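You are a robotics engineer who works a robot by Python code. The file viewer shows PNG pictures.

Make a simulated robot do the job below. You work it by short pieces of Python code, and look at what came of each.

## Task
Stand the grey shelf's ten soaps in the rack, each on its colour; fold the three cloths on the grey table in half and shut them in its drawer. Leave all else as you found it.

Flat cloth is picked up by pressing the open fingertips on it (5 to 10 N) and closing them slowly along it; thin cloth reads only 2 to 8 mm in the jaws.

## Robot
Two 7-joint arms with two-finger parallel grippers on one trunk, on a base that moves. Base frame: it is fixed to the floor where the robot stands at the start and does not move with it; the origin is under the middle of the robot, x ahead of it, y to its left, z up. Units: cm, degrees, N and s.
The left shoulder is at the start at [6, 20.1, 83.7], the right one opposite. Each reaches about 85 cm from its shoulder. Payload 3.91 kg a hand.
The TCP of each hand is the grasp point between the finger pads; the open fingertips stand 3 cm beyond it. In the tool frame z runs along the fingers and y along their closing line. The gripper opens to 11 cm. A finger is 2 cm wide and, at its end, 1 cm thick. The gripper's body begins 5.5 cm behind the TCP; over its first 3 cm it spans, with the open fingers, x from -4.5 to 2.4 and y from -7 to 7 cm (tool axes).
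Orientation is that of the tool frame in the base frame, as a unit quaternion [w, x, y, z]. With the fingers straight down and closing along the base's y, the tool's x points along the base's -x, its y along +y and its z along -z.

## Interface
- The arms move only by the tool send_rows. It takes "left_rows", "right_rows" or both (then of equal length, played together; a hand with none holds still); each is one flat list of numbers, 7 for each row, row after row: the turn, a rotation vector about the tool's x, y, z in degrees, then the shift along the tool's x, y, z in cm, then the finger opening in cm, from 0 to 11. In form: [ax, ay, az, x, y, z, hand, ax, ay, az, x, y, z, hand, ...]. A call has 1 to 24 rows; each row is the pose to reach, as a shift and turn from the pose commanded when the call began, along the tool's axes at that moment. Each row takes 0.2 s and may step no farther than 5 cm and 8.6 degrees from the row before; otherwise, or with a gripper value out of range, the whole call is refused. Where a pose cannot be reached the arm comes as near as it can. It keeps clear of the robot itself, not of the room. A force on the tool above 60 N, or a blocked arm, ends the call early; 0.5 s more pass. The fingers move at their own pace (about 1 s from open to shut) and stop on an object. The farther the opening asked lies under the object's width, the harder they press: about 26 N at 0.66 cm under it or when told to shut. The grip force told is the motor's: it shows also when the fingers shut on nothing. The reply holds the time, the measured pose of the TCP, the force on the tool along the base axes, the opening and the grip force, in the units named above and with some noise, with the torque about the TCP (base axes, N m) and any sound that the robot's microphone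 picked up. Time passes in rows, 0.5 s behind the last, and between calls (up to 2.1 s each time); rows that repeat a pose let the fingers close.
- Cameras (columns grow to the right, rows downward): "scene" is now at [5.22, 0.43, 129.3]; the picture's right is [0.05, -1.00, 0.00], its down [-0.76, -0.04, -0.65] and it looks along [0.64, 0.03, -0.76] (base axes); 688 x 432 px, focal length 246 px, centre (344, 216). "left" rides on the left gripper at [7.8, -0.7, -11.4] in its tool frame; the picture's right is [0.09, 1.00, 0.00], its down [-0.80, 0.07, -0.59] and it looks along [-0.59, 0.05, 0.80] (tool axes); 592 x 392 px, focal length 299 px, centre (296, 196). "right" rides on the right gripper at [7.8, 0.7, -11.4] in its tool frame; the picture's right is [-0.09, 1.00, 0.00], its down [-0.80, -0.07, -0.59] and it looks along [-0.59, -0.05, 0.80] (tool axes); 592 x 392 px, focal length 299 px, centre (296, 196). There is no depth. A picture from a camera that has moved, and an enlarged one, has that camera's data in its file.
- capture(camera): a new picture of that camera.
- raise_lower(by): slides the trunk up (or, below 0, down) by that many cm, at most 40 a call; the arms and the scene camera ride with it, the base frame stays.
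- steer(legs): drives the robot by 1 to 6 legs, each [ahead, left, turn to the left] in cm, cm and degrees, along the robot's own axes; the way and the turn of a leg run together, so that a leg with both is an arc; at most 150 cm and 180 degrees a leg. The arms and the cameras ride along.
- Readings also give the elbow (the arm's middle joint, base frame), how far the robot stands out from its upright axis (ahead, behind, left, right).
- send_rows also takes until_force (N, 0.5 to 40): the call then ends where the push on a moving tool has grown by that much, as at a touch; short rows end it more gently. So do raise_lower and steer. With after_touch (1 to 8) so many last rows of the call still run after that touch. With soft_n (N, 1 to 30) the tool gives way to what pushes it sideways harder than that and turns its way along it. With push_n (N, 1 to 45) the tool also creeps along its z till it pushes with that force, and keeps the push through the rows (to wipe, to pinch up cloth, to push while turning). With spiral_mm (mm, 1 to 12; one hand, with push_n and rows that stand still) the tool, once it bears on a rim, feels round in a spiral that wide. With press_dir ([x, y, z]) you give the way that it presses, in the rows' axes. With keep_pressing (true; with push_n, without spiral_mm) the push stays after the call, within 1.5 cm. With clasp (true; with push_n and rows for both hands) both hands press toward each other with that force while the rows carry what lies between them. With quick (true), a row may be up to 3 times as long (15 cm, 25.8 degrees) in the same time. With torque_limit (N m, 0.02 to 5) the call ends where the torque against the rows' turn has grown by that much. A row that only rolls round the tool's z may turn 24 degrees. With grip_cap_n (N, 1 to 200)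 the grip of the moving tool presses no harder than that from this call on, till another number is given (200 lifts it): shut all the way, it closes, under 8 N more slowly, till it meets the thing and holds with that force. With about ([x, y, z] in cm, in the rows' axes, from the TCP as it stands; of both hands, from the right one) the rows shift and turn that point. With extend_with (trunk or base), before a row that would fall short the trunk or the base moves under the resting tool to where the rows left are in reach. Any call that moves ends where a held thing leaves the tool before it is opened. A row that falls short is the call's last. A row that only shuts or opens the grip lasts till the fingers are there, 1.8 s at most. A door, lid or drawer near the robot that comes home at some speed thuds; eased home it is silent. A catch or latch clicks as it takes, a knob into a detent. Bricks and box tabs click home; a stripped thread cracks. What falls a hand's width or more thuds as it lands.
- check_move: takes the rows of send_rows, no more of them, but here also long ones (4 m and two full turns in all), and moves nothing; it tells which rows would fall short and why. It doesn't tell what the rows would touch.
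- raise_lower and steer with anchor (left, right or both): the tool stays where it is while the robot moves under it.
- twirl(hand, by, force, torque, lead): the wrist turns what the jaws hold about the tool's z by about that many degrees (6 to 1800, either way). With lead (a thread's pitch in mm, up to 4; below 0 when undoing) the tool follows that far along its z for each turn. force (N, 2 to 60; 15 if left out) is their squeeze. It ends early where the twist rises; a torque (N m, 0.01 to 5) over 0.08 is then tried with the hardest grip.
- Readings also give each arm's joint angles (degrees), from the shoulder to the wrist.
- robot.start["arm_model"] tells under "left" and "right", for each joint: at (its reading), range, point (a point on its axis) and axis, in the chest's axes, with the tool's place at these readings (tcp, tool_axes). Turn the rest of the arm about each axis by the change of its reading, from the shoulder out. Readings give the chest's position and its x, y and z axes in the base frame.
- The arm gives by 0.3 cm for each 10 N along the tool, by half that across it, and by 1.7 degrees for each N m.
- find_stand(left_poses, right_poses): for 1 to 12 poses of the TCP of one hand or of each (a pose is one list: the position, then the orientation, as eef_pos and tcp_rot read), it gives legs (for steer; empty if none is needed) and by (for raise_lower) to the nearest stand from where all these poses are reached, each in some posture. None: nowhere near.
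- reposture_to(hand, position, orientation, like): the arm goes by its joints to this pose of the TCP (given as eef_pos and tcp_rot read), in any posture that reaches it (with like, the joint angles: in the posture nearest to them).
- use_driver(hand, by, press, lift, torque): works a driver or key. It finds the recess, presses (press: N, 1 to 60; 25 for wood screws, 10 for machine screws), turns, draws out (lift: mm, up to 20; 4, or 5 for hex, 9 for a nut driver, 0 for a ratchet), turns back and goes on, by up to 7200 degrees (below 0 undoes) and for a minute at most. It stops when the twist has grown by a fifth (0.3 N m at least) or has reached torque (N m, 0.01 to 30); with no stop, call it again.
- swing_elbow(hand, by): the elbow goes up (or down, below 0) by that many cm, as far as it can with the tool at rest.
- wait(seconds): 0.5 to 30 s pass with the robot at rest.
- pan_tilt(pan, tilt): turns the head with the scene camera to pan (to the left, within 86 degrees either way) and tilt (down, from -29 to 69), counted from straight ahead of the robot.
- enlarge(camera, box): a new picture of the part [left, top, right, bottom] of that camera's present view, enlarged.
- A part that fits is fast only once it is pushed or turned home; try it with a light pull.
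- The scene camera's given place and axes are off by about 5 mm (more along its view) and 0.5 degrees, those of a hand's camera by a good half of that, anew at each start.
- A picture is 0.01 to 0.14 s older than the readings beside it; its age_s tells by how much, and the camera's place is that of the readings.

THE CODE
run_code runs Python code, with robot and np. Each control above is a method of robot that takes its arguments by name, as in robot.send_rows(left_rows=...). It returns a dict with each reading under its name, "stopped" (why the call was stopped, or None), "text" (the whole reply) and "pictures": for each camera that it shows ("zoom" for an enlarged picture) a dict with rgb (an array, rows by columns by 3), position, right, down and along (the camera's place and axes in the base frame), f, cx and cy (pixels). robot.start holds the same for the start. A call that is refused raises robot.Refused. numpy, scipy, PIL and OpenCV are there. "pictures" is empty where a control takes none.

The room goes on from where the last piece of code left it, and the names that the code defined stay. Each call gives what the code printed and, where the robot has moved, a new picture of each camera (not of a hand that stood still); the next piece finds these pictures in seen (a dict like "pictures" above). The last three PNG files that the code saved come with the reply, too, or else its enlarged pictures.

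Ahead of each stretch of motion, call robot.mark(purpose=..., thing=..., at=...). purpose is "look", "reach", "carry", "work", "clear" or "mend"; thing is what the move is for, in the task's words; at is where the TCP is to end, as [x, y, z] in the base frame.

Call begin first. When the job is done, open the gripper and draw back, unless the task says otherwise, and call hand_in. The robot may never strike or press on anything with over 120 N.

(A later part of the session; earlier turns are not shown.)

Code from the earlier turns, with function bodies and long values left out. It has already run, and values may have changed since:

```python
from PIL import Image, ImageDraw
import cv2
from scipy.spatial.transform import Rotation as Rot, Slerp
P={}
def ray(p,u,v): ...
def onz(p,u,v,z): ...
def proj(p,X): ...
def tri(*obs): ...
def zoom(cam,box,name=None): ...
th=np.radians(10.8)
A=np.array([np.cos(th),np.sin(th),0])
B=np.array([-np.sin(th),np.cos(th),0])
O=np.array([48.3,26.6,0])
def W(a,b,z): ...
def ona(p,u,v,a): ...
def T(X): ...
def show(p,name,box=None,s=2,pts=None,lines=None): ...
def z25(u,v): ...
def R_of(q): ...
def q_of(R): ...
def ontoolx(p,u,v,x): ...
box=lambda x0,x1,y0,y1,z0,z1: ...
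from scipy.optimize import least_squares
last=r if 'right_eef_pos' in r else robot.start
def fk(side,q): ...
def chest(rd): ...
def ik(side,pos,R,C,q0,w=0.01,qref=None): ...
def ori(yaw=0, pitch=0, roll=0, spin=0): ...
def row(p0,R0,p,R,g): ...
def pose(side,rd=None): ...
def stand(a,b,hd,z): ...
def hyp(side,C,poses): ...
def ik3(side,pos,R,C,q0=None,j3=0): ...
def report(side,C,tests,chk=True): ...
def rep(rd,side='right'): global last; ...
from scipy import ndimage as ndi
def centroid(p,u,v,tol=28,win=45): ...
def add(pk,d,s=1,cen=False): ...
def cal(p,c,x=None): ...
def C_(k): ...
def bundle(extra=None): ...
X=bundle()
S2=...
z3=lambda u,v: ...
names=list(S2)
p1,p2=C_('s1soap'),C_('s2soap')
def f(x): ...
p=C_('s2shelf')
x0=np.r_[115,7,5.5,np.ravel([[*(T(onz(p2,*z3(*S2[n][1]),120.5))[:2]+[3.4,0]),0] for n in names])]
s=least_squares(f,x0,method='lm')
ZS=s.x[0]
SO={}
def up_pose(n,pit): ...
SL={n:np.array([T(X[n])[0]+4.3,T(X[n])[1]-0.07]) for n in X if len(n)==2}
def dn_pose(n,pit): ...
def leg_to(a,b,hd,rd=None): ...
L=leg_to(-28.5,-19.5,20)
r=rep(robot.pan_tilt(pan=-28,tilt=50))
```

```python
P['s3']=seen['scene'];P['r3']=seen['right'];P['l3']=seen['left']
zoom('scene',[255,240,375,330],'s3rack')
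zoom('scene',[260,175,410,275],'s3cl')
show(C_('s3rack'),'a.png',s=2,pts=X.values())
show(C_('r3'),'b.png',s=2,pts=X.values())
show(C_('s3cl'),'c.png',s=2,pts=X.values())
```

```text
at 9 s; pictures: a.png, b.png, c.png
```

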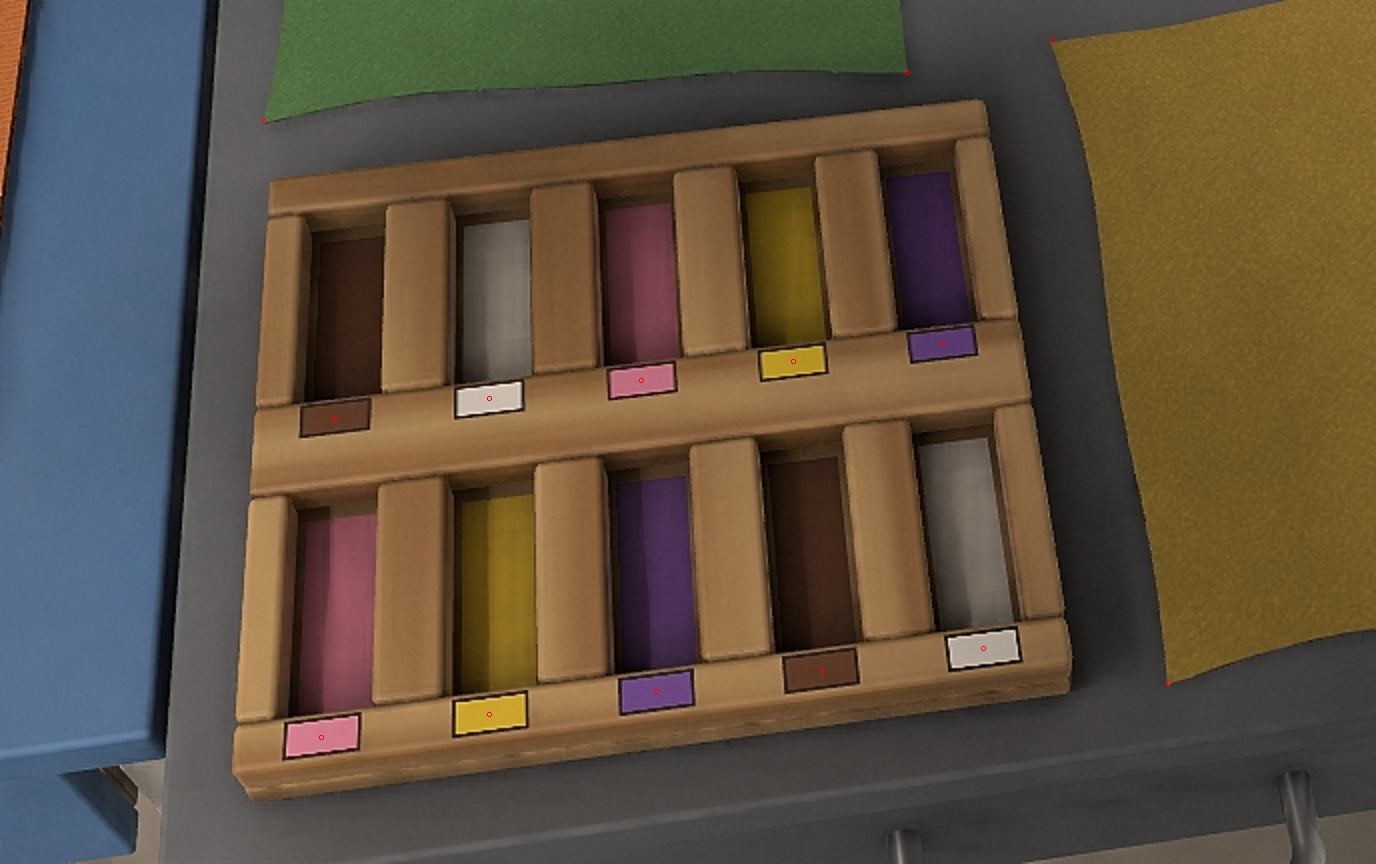

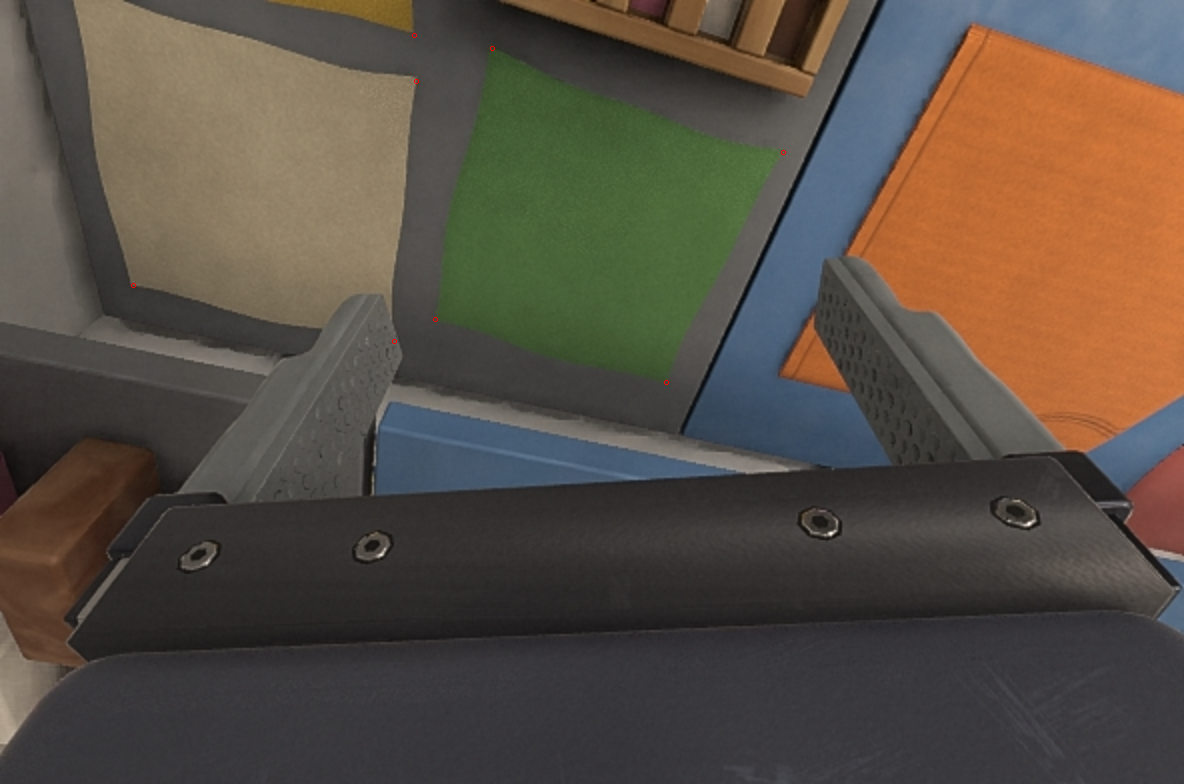

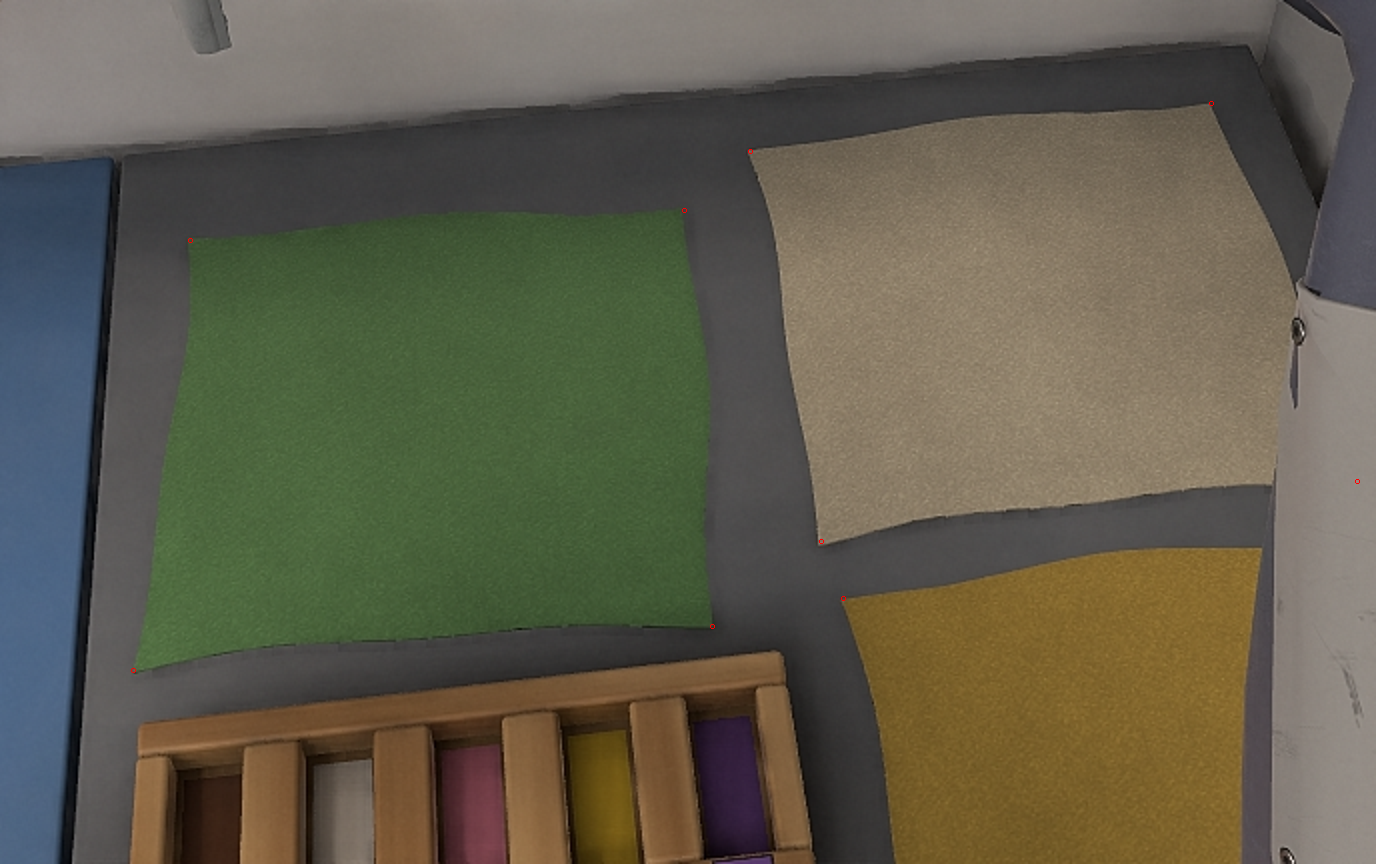

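```python
show(P['s3rack'],'a.png',(250,200,450,370),6)
p=C_('s3rack')
def ortho(p,name,a0,a1,b0,b1,z,s=40,grid=1,pts=None,lines=None):
    aa=np.arange(a1,a0,-1/s)-.5/s; bb=np.arange(b1,b0,-1/s)-.5/s
    G=O+aa[:,None,None]*A+bb[None,:,None]*B+[0,0,z]
    uv=(proj(p,G)-.5).astype(np.float32)
    out=cv2.remap(p['rgb'],uv[...,0],uv[...,1],cv2.INTER_CUBIC)
    if name is None: return out
    im=Image.fromarray(out); d=ImageDraw.Draw(im)
    if grid:
        for a in np.arange(np.ceil(a0/grid)*grid,a1,grid):
            d.text((1,(a1-a)*s-5),'%g'%a,fill=(255,255,0))
            for b in np.arange(np.ceil(b0/grid)*grid,b1,grid): d.point(((b1-b)*s,(a1-a)*s),fill=(0,255,255)); d.point(((b1-b)*s+1,(a1-a)*s),fill=(0,255,255))
        for b in np.arange(np.ceil(b0/grid)*grid,b1,grid): d.text(((b1-b)*s-8,1),'%g'%b,fill=(255,255,0))
    for L in (lines or []): d.line([((b1-q[1])*s,(a1-q[0])*s) for q in L],fill=(0,255,0))
    im.save(name)
def rect(c,ya,L,Wd):
    d=np.array([np.cos(np.radians(ya)),np.sin(np.radians(ya))]); n=np.array([-d[1],d[0]])
    return [np.array(c[:2])+d*L/2*i+n*Wd/2*j for i,j in [(1,1),(1,-1),(-1,-1),(-1,1),(1,1)]]
ortho(p,'b.png',0,25,-31,0,83.1,s=44,lines=[rect(c,-.87,7.5,2.9) for c in SL.values()])
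```

```text
at 9 s; pictures: a.png, b.png
```

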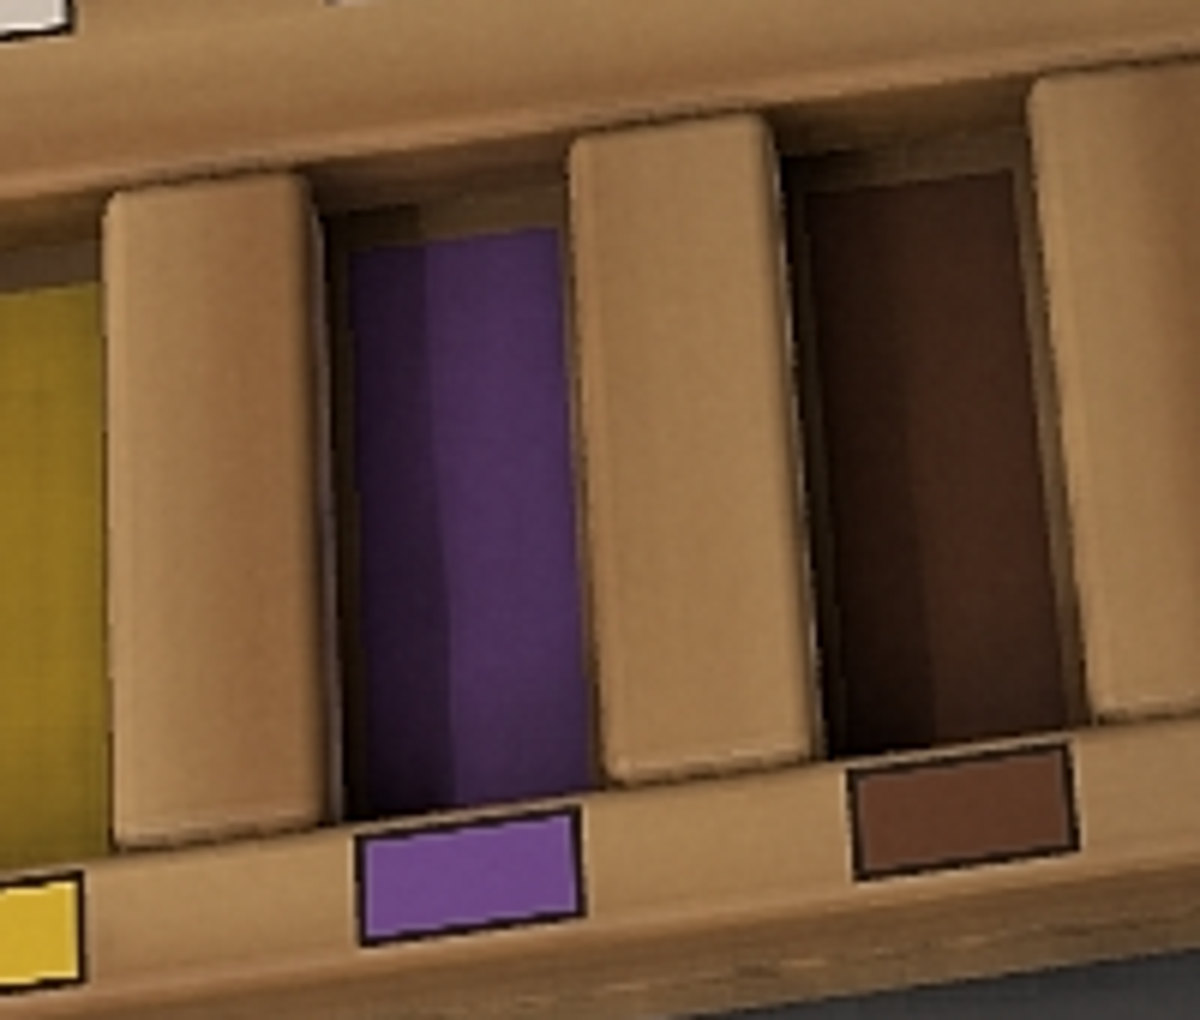

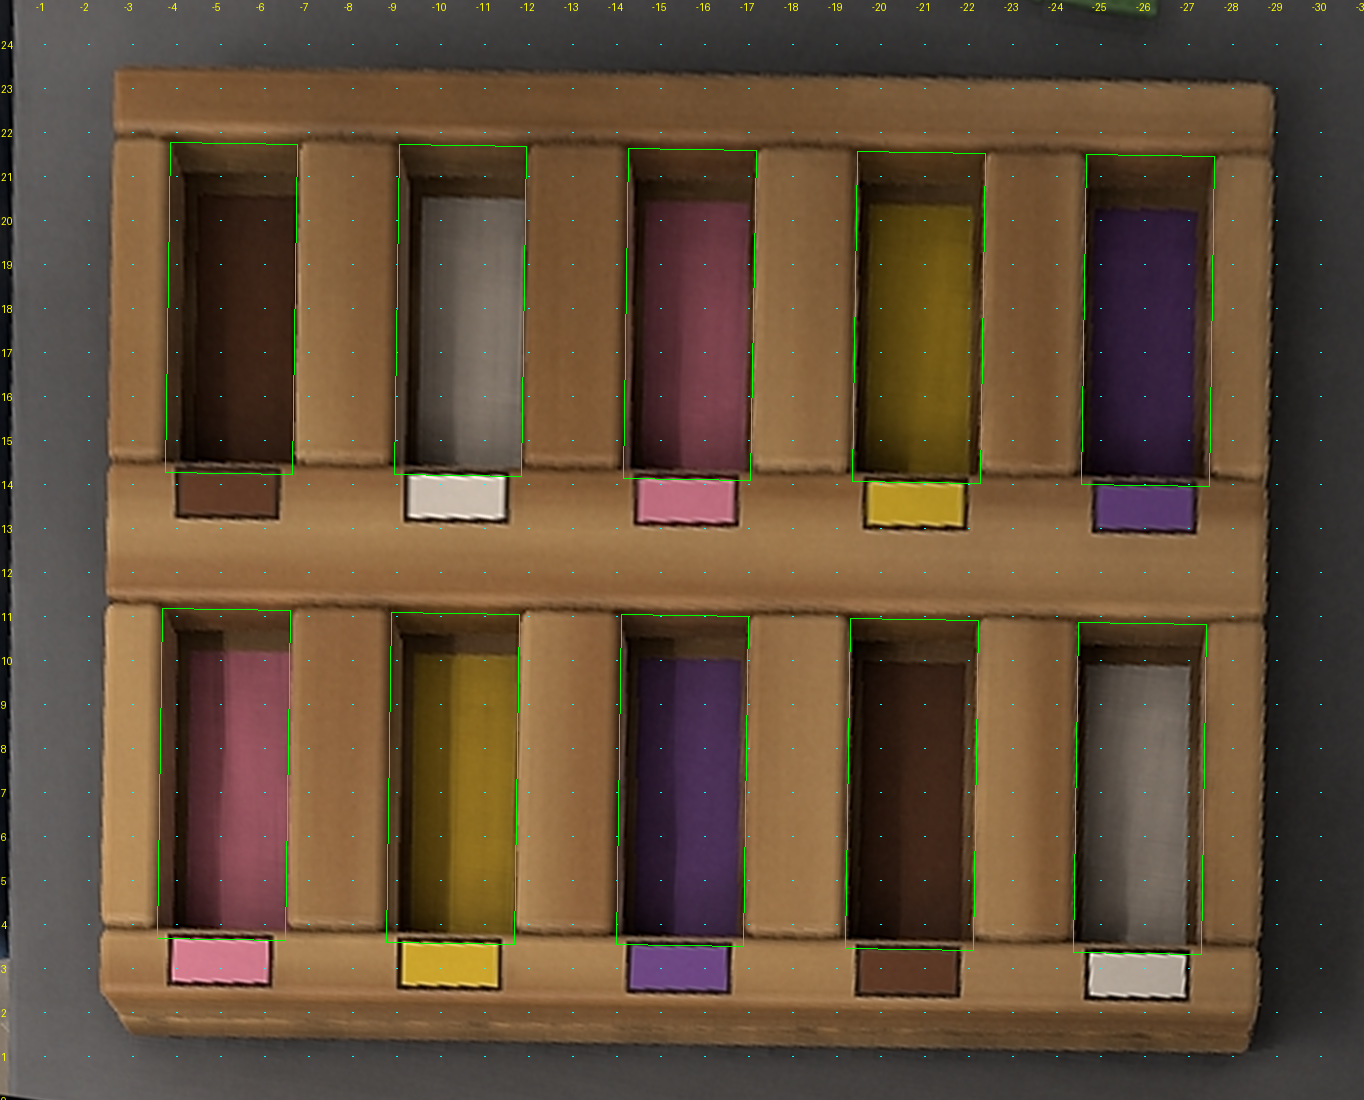

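```python
SL={n:np.array([T(X[n])[0]+4.4,T(X[n])[1]-0.07]) for n in X if len(n)==2}
def dense(wps,blend):
    # wps: list of (p,R,g); corners rounded
    ps=[np.array(w[0],float) for w in wps]; n=len(ps)
    L=[max(np.linalg.norm(ps[i+1]-ps[i]),1e-6) for i in range(n-1)]
    sl=Slerp(np.arange(n),Rot.from_matrix([w[1] for w in wps]))
    S=np.linspace(0,n-1,200*(n-1)+1)
    lin=lambda s:np.stack([np.interp(s,np.arange(n),[p[k] for p in ps]) for k in range(3)],-1)
    Pp=lin(S)
    for i in range(1,n-1):
        bl=blend[i-1] if isinstance(blend,(list,tuple)) else blend
        if bl<=0: continue
        f0=min(.5 if i>1 else .9,bl/L[i-1]); f1=min(.5 if i<n-2 else .9,bl/L[i])
        m=(S>=i-f0)&(S<=i+f1); t=np.where(S[m]<i,.5*(S[m]-i+f0)/f0,.5+.5*(S[m]-i)/f1)[:,None]
        Pp[m]=(1-t)**2*lin(i-f0)+2*t*(1-t)*ps[i]+t**2*lin(i+f1)
    return Pp,sl(S),np.interp(S,np.arange(n),[w[2] for w in wps])
def plan(side,wps,v=4.2,w=7.5,acc=0.3,blend=5,v0=0.15,v1=0.12,start=None,N=None):
    p0,R0=start or pose(side)
    Pp,Rs,G=dense([(p0,R0,GR[side])]+list(wps),blend)
    dp=np.linalg.norm(np.diff(Pp,axis=0),axis=1); dr=np.degrees((Rs[:-1].inv()*Rs[1:]).magnitude())
    ds=np.maximum(np.maximum(dp/v,dr/w),np.abs(np.diff(G))/6)+1e-9; s=np.r_[0,np.cumsum(ds)]
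    sm=(s[1:]+s[:-1])/2
    sp=np.minimum(1,np.minimum(np.sqrt(v0**2+2*acc*sm),np.sqrt(v1**2+2*acc*(s[-1]-sm))))
    t=np.r_[0,np.cumsum(ds/sp)]; n=N or max(1,int(np.ceil(t[-1])))
    idx=np.interp(np.arange(1,n+1)/n*t[-1],t,np.arange(len(t)))
    Ri=Slerp(np.arange(len(t)),Rs)(np.clip(idx,0,len(t)-1)).as_matrix()
    return [(np.array([np.interp(i,np.arange(len(t)),Pp[:,k]) for k in range(3)]),R,float(np.interp(i,np.arange(len(t)),G))) for i,R in zip(idx,Ri)]
GR={'left':11.,'right':11.}
def torows(side,poses,start=None):
    p0,R0=start or pose(side); out=[]
    for p,R,g in poses: out+=row(p0,R0,p,R,np.clip(g,0,11))
    return [float(x) for x in out]
def chk(side,poses):
    t=robot.check_move(**{side+'_rows':torows(side,poses)})['text']; return t
def send(side,poses,check=True,**kw):
    assert len(poses)<=24,len(poses)
    if check:
        t=chk(side,poses)
        if 'every row is in reach' not in t: raise RuntimeError(t)
    rd=robot.send_rows(**{side+'_rows':torows(side,poses)},**kw)
    GR[side]=poses[-1][2]; rep(rd,side)
    p,R=pose(side); print('  rows',len(poses),'err',T(p)-T(poses[-1][0]),'rot err',np.degrees(Rot.from_matrix(poses[-1][1].T@R).as_rotvec()))
    return rd
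def mark(pu,thing,at): robot.mark(purpose=pu,thing=thing,at=[round(float(x),1) for x in at])
def boxlines(c,ya,zb,L=7,Wd=2.4,H=5.5):
    r=rect(c,ya,L,Wd)
    return [[W(*q,zb) for q in r],[W(*q,zb+H) for q in r]]+[[W(*q,zb),W(*q,zb+H)] for q in r[:4]]
def up_pose(n,pit):
    a,b,ya=SO[n]; d=np.radians(ya); off=1.5*np.sin(np.radians(pit))
    return W(a-off*np.cos(d),b-off*np.sin(d),120.5),ori(ya,pit)
def axis(ya): return np.cos(np.radians(ya))*A+np.sin(np.radians(ya))*B
Z=np.array([0,0,1.])
g,Rg=up_pose('purF',15); d=axis(SO['purF'][2])
pre=g-3.0*d+3.6*Z
ps=plan('right',[(W(31,-25.5,124.5),ori(3,12),4.5),(pre,Rg,3.9)])
print(len(ps),chk('right',ps+[(g,Rg,3.9)]))
mark('reach','purple soap',pre)
r=send('right',ps)
P['r4']=robot.capture(camera='right')['pictures']['right']
show(C_('r4'),'a.png',s=2,lines=sum([boxlines(SO[n],SO[n][2],115.1) for n in ('purF','broF')],[]))
```

```text
8 every row is in reach
t 11.1 stopped: None | chest [-28.61 -19.57 113.12] base [23.46, 1.94, 30.6]
  right T [ 38.49 -28.6  124.07] gap 4.0 grip 0.1 F [0.3, 0.2, -0.4] Tq [-0.02, 0.02, 0.0] q [ -7.  33.  -8.  51. -20.  82.  19.] elb [  3. -38. 141.]
   >> right joints allow a turn about the tool's z of: [160.0, -200.0]
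  rows 8 err [-0.01 -0.04 -0.03] rot err [ 0.   -0.11  0.07]
at 11 s; pictures: scene, right, a.png
```

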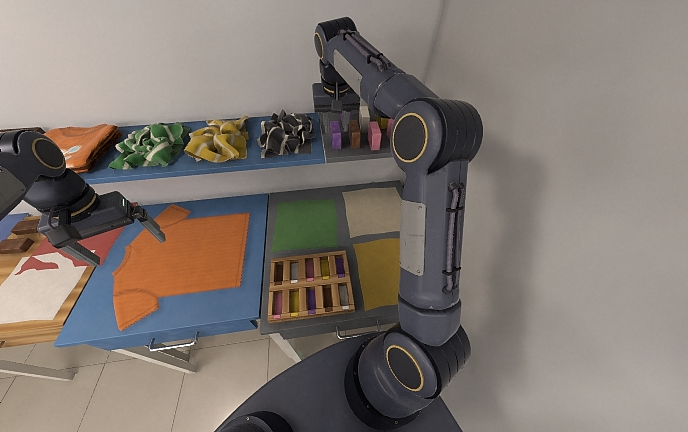

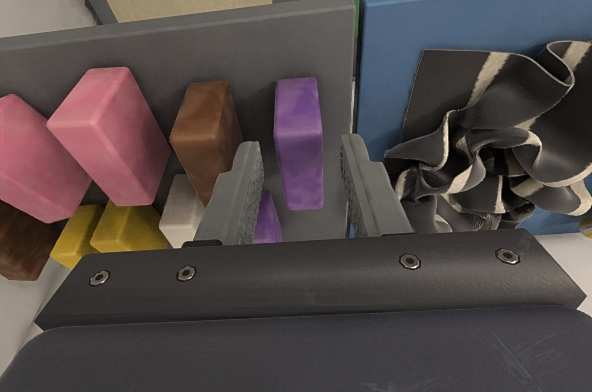

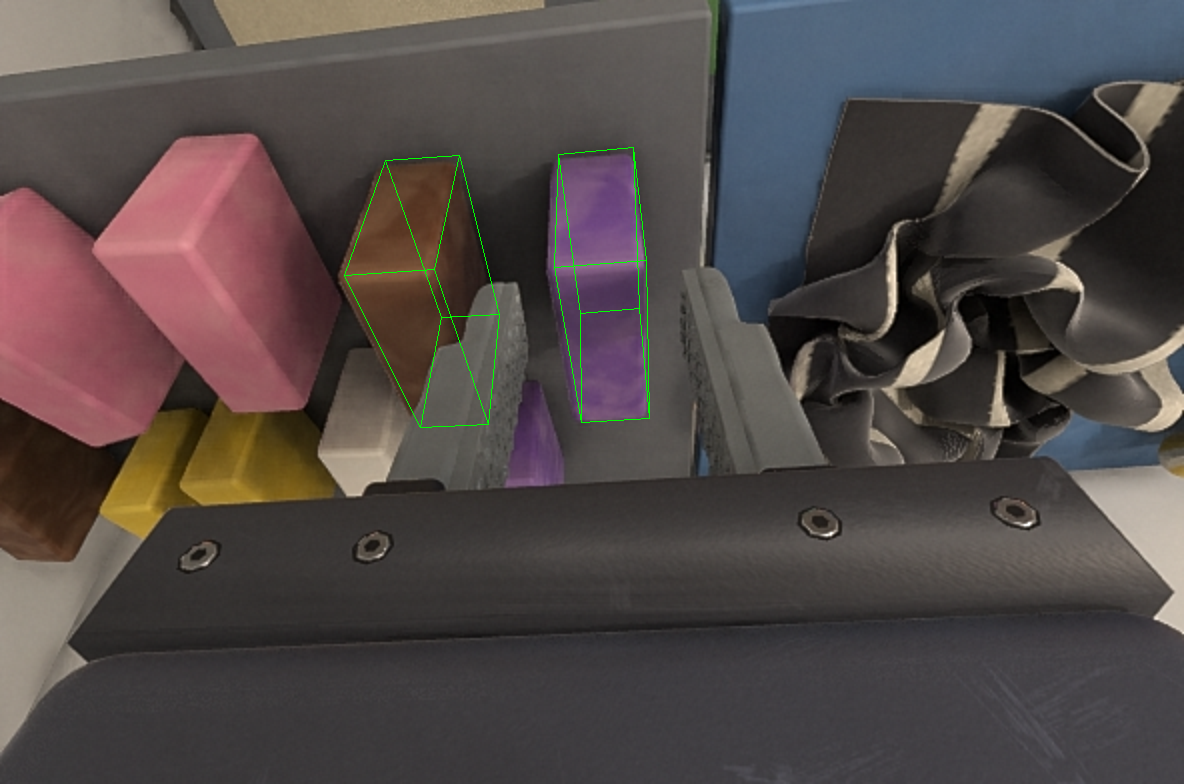

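```python
ps=plan('right',[(g,Rg,3.9)],v=2.2,acc=.5)+[(g,Rg,1.7)]
mark('reach','purple soap',g)
r=send('right',ps)
P['r5']=robot.capture(camera='right')['pictures']['right']
z=zoom('right',[200,70,410,260],'r5z')
show(C_('r5z'),'a.png',s=2,lines=boxlines(SO['purF'],SO['purF'][2],115.1,Wd=2.5))
```

```text
t 13.8 stopped: None | chest [-28.58 -19.57 113.12] base [23.46, 1.94, 30.6]
  right T [ 41.49 -28.63 120.58] gap 2.55 grip 22.6 F [0.2, 0.3, -0.6] Tq [-0.02, 0.01, 0.0] q [ -4.  38.  -8.  47. -19.  80.  17.] elb [  6. -37. 138.]
   >> right joints allow a turn about the tool's z of: [170.0, -200.0]
  rows 5 err [-0.01 -0.01  0.08] rot err [-0.04  0.23 -0.04]
at 14 s; pictures: scene, right, a.png
```

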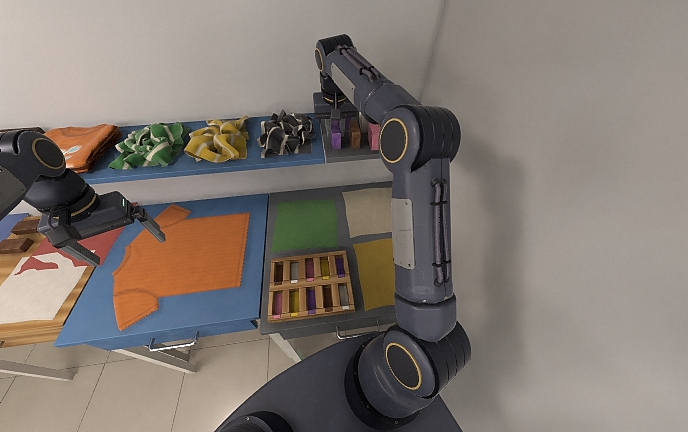

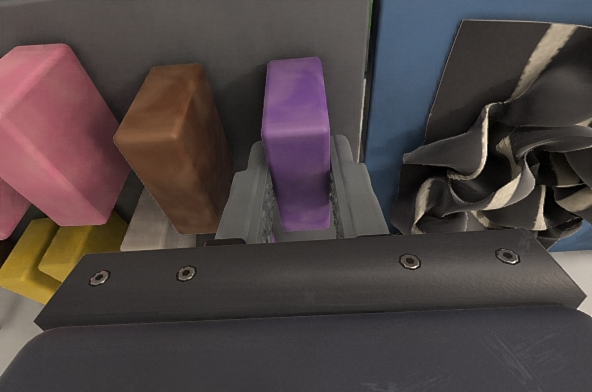

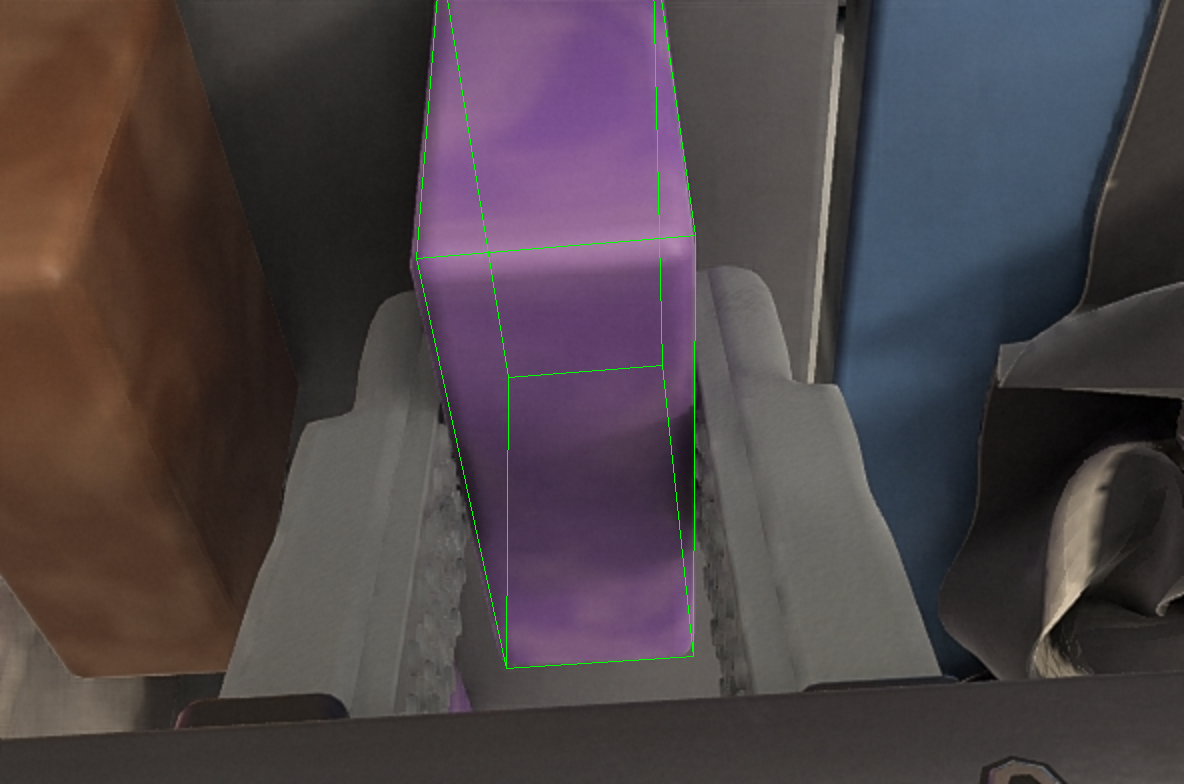

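```python
RACK=-0.87
def frame(c,ya,zb): return W(c[0],c[1],zb),Rot.from_euler('z',th+np.radians(ya)).as_matrix()
def held(n,da=0):
    p,R=pose('right'); c,F=frame(SO[n],SO[n][2],115.1); c=c+F[:,0]*da
    y=R[:,1]; c=c-y*((c+2.7*F[:,2]-p)@y)*1.0
    x=np.cross(y,Z); x/=np.linalg.norm(x); F=np.stack([x,np.cross(Z,x),Z],1)
    return R.T@(c-p),R.T@F
def tool_for(rel,slot,zb):
    c,F=frame(SL[slot],RACK,zb); R=F@rel[1].T; return c-R@rel[0],R
def heldlines(rel,rd=None,L=7,Wd=2.55,H=5.5):
    p,R=pose('right',rd); c=p+R@rel[0]; F=R@rel[1]
    k=[(1,1),(1,-1),(-1,-1),(-1,1),(1,1)]; q=lambda i,j,h:c+F@np.array([i*L/2,j*Wd/2,h])
    return [[q(i,j,0) for i,j in k],[q(i,j,H) for i,j in k]]+[[q(i,j,0),q(i,j,H)] for i,j in k[:4]]
def slotlines(z=83.15): return [[W(*q,z) for q in rect(c,RACK,7.4,2.9)] for c in SL.values()]
rel=held('purF'); print(rel)
t,Rt=tool_for(rel,'f3',84.2); print(T(t))
p,R=pose('right'); d=axis(SO['purF'][2])
ps=plan('right',[(p+2.0*Z-0.5*d,R,1.7),(W(25,-26,121.5),Rt,1.7),(t+9*Z,Rt,1.7),(t,Rt,1.7)],blend=[1.5,8,7])
print(len(ps),chk('right',ps))
for q in ps: print(T(q[0]))
```

```text
(array([ 1.01, -0.  ,  5.4 ]), array([[-0.97,  0.  , -0.25],
       [ 0.  ,  1.  ,  0.  ],
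       [ 0.25,  0.  , -0.97]]))
[  6.95 -15.5   89.68]
16 every row is in reach
[ 41.1  -28.61 121.76]
[ 38.89 -28.28 122.44]
[ 35.23 -27.68 122.19]
[ 31.14 -26.98 121.84]
[ 27.21 -26.07 120.8 ]
[ 23.71 -24.9  118.87]
[ 20.82 -23.56 116.19]
[ 18.38 -22.15 113.13]
[ 15.94 -20.73 110.05]
[ 13.51 -19.32 106.97]
[ 11.08 -17.9  103.89]
[  8.94 -16.66 100.55]
[  7.54 -15.84  96.71]
[  7.   -15.53  93.17]
[  6.95 -15.5   90.8 ]
[  6.95 -15.5   89.68]
at 14 s; pictures: scene
```

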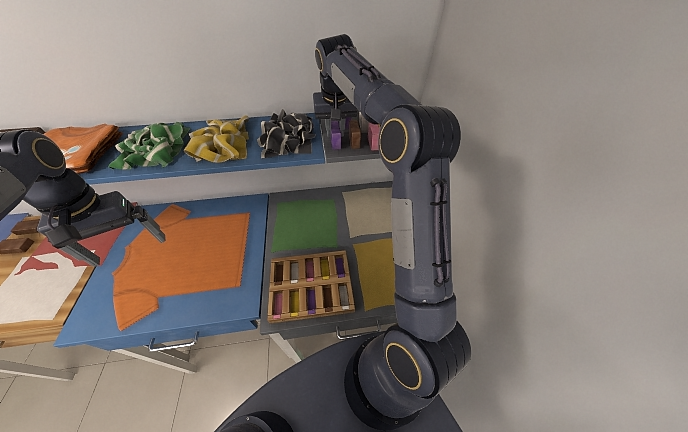

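```python
mark('carry','purple soap',t)
r=send('right',ps)
def lookheld(rel,name='a.png',box=(170,10,440,250)):
    z=zoom('right',list(box),'rz'); show(C_('rz'),name,s=2,lines=heldlines(rel)+slotlines())
lookheld(rel)
```

```text
t 17.9 stopped: None | chest [-28.67 -19.5  113.14] base [23.46, 1.94, 30.6]
  right T [  7.   -15.52  89.56] gap 2.55 grip 22.8 F [0.0, 0.1, -1.6] Tq [-0.02, -0.03, 0.0] q [-50.  52. -26. 129. -68.   9. 118.] elb [ -4. -20. 140.]
   >> right joints allow a turn about the tool's z of: [190.0, -300.0]
  rows 16 err [ 0.04 -0.01 -0.12] rot err [ 0.04  0.   -0.03]
at 18 s; pictures: scene, right, a.png
```

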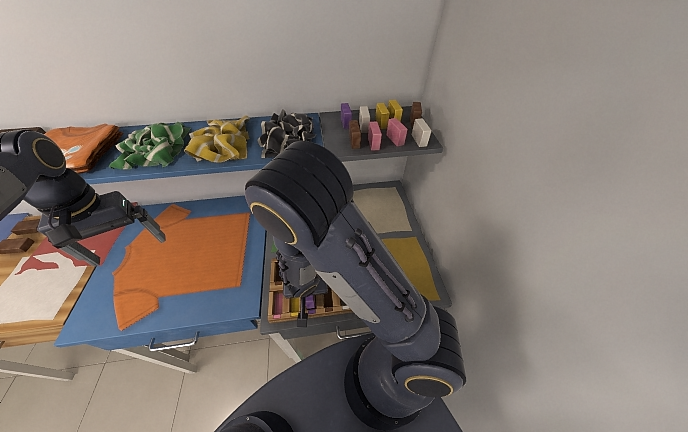

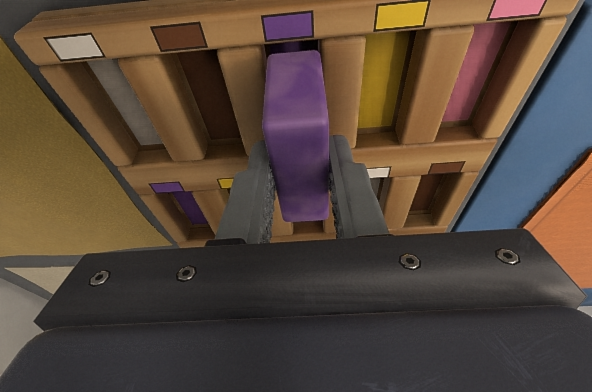

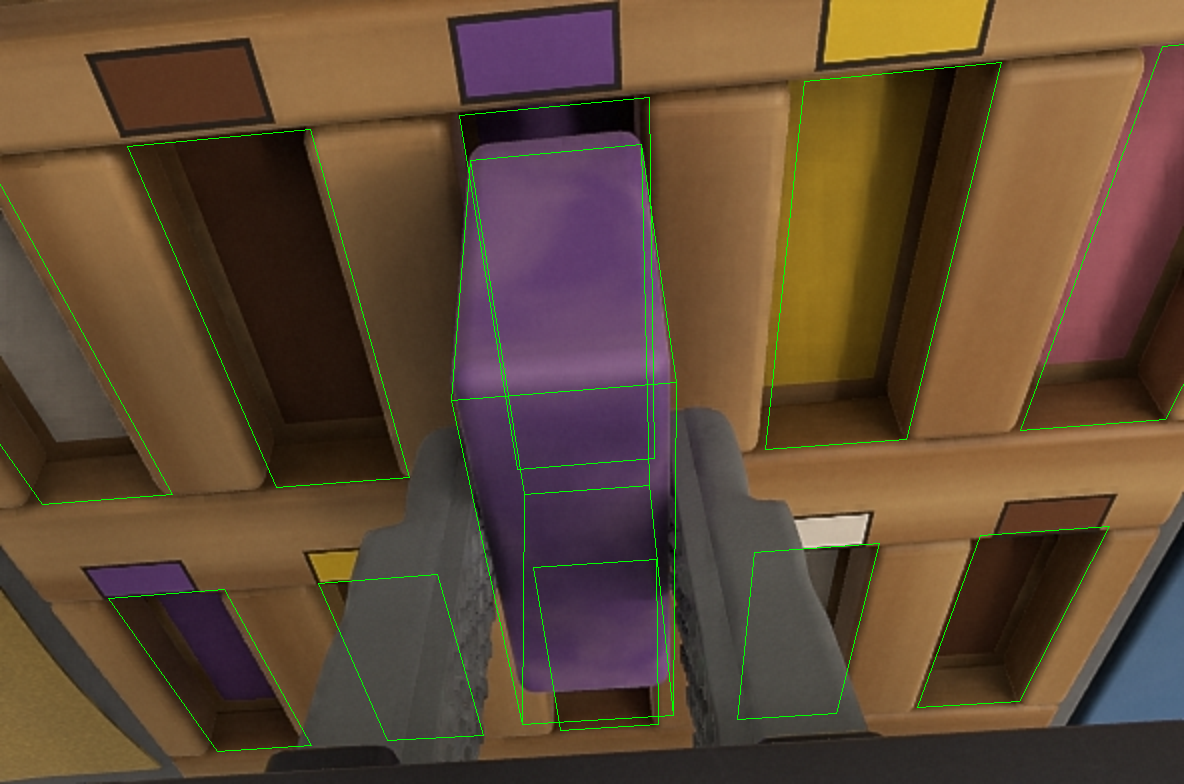

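```python
def fitheld(rel,pk,fb,ft,bt,s=1):
    p,R=pose('right'); pc=C_(pk)
    def mk(x):
        F=rel[1]@Rot.from_euler('y',np.radians(x[2])).as_matrix()
        top=rel[0]+rel[1]@np.array([x[0],0,4+x[1]]); return top-4*F[:,2],F
    def f(x):
        c,F=mk(x); q=lambda a,h:p+R@(c+F@np.array([a,0,h]))
        return [proj(pc,q(-3.5+.02,0.15))[1]-fb/s,proj(pc,q(-3.43,5.43))[1]-ft/s,proj(pc,q(3.42,5.45))[1]-bt/s,x[2]*0.05]
    r_=least_squares(f,[0,0,0]); print('slip along, up, pitch',r_.x,r_.fun); return mk(r_.x)
rel2=fitheld(rel,'rz',138,374,688,2)
print('at the grasp:')
_l=last
# labels as the hand camera sees them here
def labels(pk,names):
    out={}
    for n in names:
        u,v=proj(C_(pk),X[n])
        if 15<u<577 and 12<v<240:
            im=P[pk]; uu,vv=centroid2(im,u,v); out[n]=T(onz(C_(pk),uu,vv,83.27))-T(X[n])
    return out
def centroid2(p,u,v,tol=26,win=50):
    im=cv2.GaussianBlur(p['rgb'].astype(np.float32),(0,0),0.6)
    u0,v0=int(u),int(v); c=im[v0-1:v0+2,u0-1:u0+2].reshape(-1,3).mean(0)
    m=np.linalg.norm(im-c,axis=2)<tol
    w=np.zeros_like(m); w[max(0,v0-win):v0+win,max(0,u0-win):u0+win]=1
    lab,_=ndi.label(m&w); m=ndi.binary_fill_holes(lab==lab[v0,u0])
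    ys,xs=np.nonzero(m); return xs.mean()+.5,ys.mean()+.5
P['r6']=robot.capture(camera='right')['pictures']['right']
print(labels('r6',['f1','f2','f3','f4','f5']))
lookheld(rel2)
p,R=pose('right'); print(T(p+R@rel2[0]),SL['f3'])
```

```text
slip along, up, pitch [-0.03 -0.46  1.67] [ 0.   -0.    0.    0.08]
at the grasp:
{'f2': array([-0.1 , -0.12, -0.  ]), 'f3': array([-0.13, -0.17,  0.  ]), 'f4': array([-0.12, -0.22,  0.02]), 'f5': array([-0.11, -0.27, -0.01])}
[  7.26 -15.52  83.63] [  7.35 -15.51]
at 18 s; pictures: a.png
```

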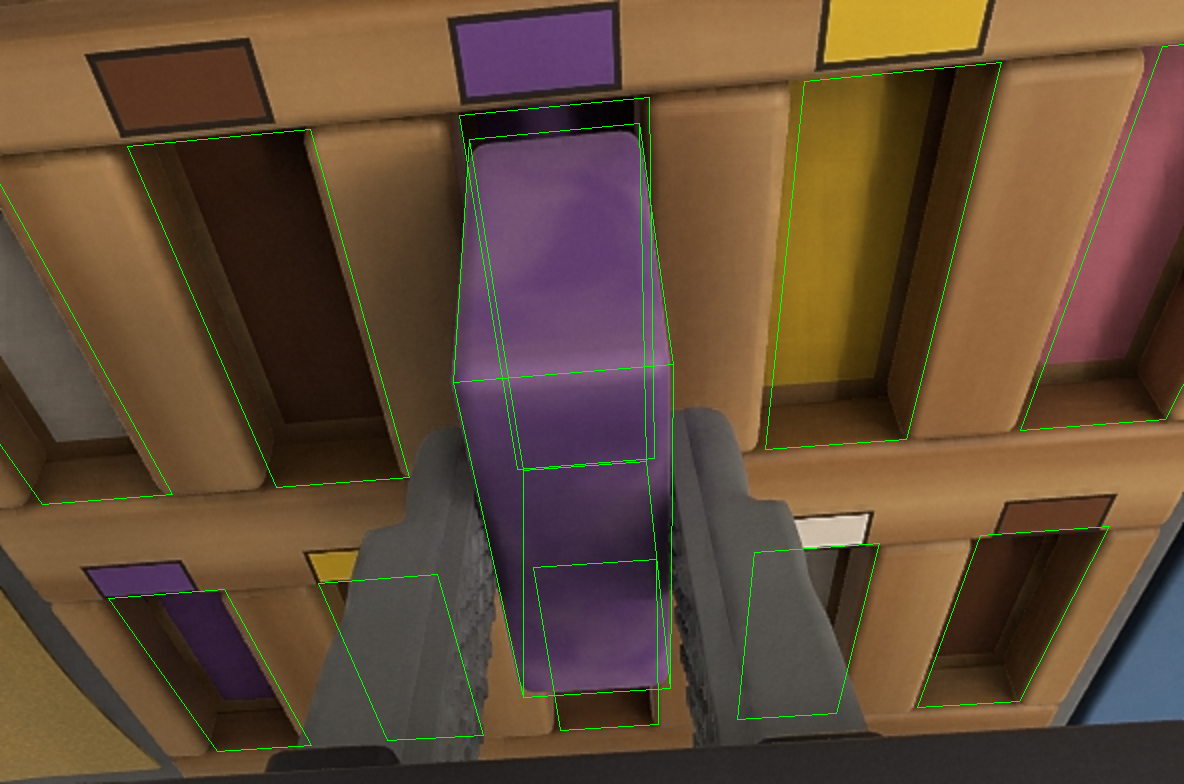

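```python
for n in SL: SL[n]=SL[n]+[-0.15,-0.15]
t1,Rt=tool_for(rel2,'f3',83.5); t2,_=tool_for(rel2,'f3',81.1)
ps=[(t1,Rt,1.7)]+[(t1+(t2-t1)*k/5,Rt,1.7) for k in range(1,6)]
mark('carry','purple soap',t2)
r=send('right',ps,until_force=4)
p,R=pose('right'); print('bottom',T(p+R@rel2[0]))
lookheld(rel2)
```

```text
t 19.8 stopped: stopped in row 6 (right hand): the force on the tool changed by as much as was asked; the commanded pose now lies on the row's line, as far along as the tool got | chest [-28.69 -19.49 113.2 ] base [23.46, 1.94, 30.6]
  right T [  6.78 -15.58  87.51] gap 2.55 grip 22.5 F [0.0, 0.0, -1.5] Tq [0.01, -0.02, 0.01] q [-62.  64. -40. 130. -66.  -6. 124.] elb [-10. -13. 136.]
   >> right joints allow a turn about the tool's z of: [200.0, -190.0]
   >> stopped in row 6 (right hand): the force on the tool changed by as much as was asked; the commanded pose now lies on the row's line, as far along as the tool got
  rows 6 err [0.01 0.08 0.49] rot err [-0.15 -0.2  -0.02]
bottom [  7.23 -15.57  81.59]
at 20 s; pictures: scene, right, a.png
```

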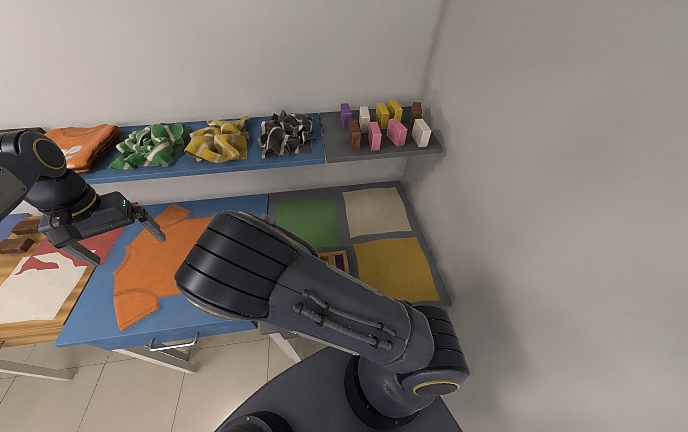

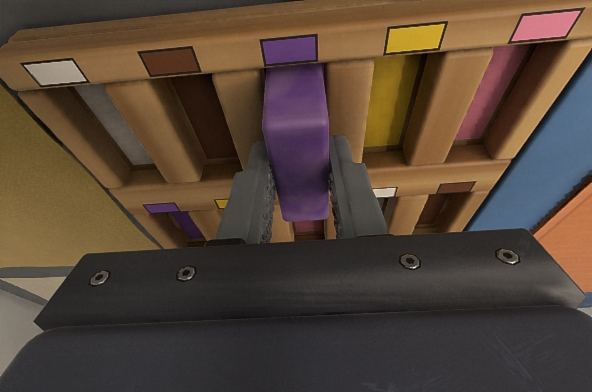

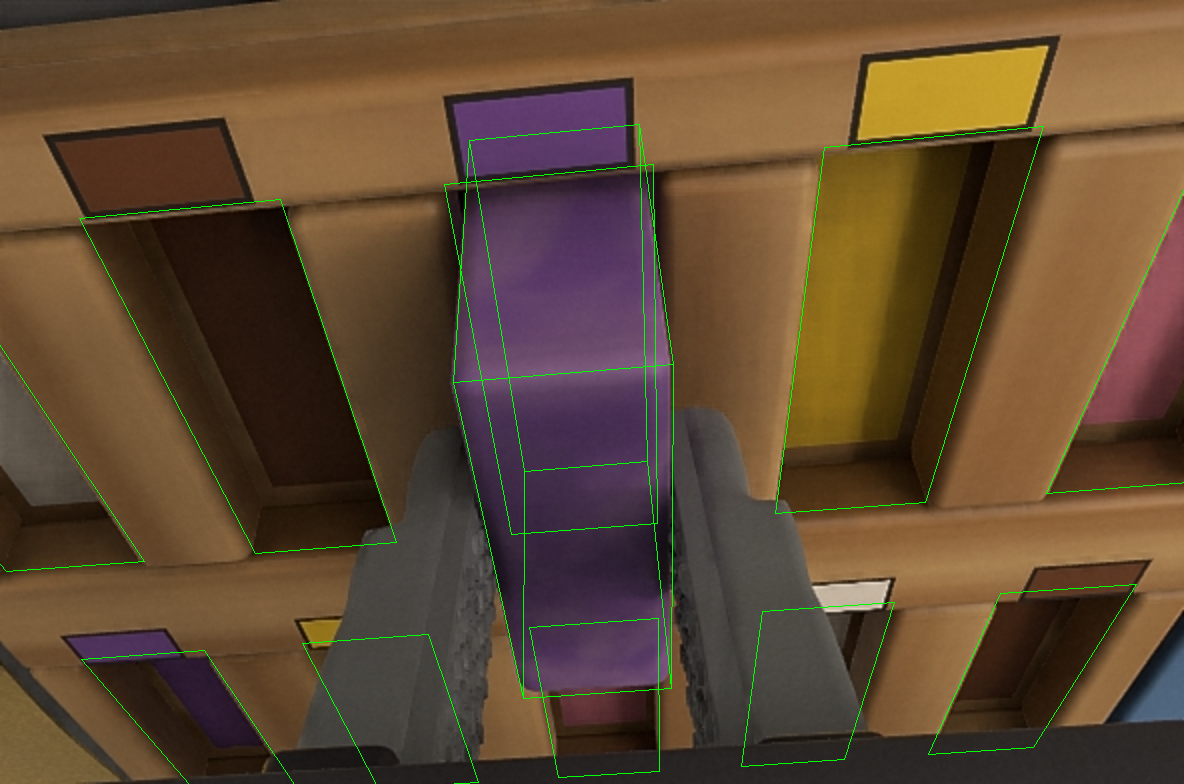

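```python
def next_pick(n,pit,thing,op=3.9,send_it=True):
    p,R=pose('right'); g,Rg=up_pose(n,pit); d=axis(SO[n][2])
    pre=g-3.0*d+3.4*Z
    b=T(g)[1]; mid=g-(T(g)[0]-25)*d; mid[2]=121.5
    wps=[(p+8*Z,R,op),(mid,Rg,op),(pre,Rg,op),(g,Rg,op)]
    GR['right']=op
    ps=[(p,R,op)]+plan('right',wps,blend=[6,8,3],v=4.6,v1=.1,acc=.25)+[(g,Rg,0.0)]
    return ps,g
ps,g=next_pick('broF',7,'brown soap')
print(len(ps),chk('right',ps))
for q in ps: print(T(q[0]),q[2])
```

```text
19 every row is in reach
[  6.78 -15.58  87.51] 3.9
[  6.78 -15.58  88.69] 3.9
[  6.82 -15.62  90.92] 3.9
[  7.28 -16.07  94.12] 3.9
[  8.63 -17.39  97.87] 3.9
[ 10.72 -19.44 101.13] 3.9
[ 12.92 -21.59 104.26] 3.9
[ 15.11 -23.74 107.39] 3.9
[ 17.31 -25.89 110.52] 3.9
[ 19.51 -28.04 113.64] 3.9
[ 21.74 -30.18 116.76] 3.9
[ 24.54 -32.03 119.56] 3.9
[ 28.15 -33.3  121.67] 3.9
[ 32.34 -33.79 122.82] 3.9
[ 36.35 -33.98 123.47] 3.9
[ 39.22 -34.11 122.61] 3.9
[ 40.66 -34.18 121.22] 3.9
[ 41.3  -34.21 120.5 ] 3.9
[ 41.3  -34.21 120.5 ] 0.0
at 20 s; pictures: scene
```

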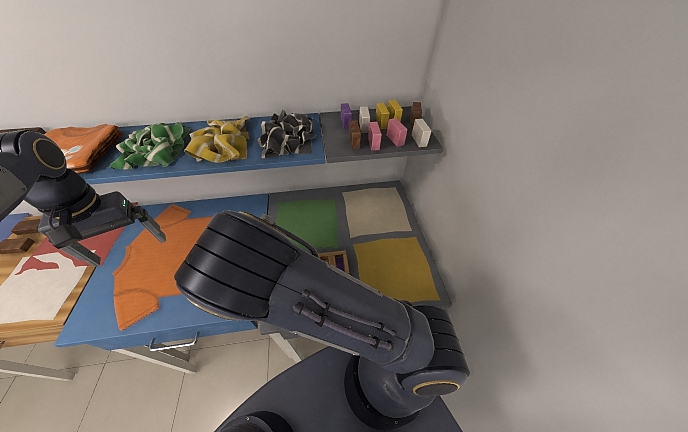

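```python
def release_and_pick(n,pit,old,thing,op=3.9):
    ps,g=next_pick(n,pit,thing,op)
    t=chk('right',ps)
    if 'every row is in reach' not in t: raise RuntimeError(t)
    mark('clear',old,ps[0][0]); send('right',ps[:1],check=False)
    mark('reach',thing,g); r=send('right',ps[1:],check=False)
    rel=held(n); z=zoom('right',[170,10,440,250],'rz'); show(C_('rz'),'a.png',s=2,lines=heldlines(rel)+boxlines(SO[n],SO[n][2],115.1,Wd=2.55)[:1])
    return rel
rel=release_and_pick('broF',7,'purple soap','brown soap')
z=zoom('scene',[255,240,375,330])
Image.fromarray(z['rgb']).save('b.png')
```

```text
t 20.4 stopped: None | chest [-28.7  -19.49 113.21] base [23.46, 1.94, 30.6]
  right T [  6.82 -15.68  87.48] gap 3.85 grip 0.0 F [-0.2, 0.0, -0.4] Tq [0.0, -0.04, 0.0] q [-62.  64. -40. 130. -66.  -6. 124.] elb [-10. -13. 136.]
   >> right joints allow a turn about the tool's z of: [200.0, -190.0]
  rows 1 err [ 0.04 -0.1  -0.03] rot err [ 0.11  0.01 -0.02]
t 25.5 stopped: None | chest [-28.59 -19.58 113.18] base [23.46, 1.94, 30.6]
  right T [ 41.2  -34.2  120.51] gap 2.55 grip 26.5 F [-0.1, 0.5, -0.3] Tq [-0.06, -0.02, 0.0] q [  2.  42. -10.  37. -14.  91.  10.] elb [  8. -38. 137.]
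   >> right joints allow a turn about the tool's z of: [170.0, -190.0]
  rows 18 err [-0.09  0.01  0.01] rot err [ 0.    0.34 -0.16]
at 26 s; pictures: scene, right, a.png, b.png
```

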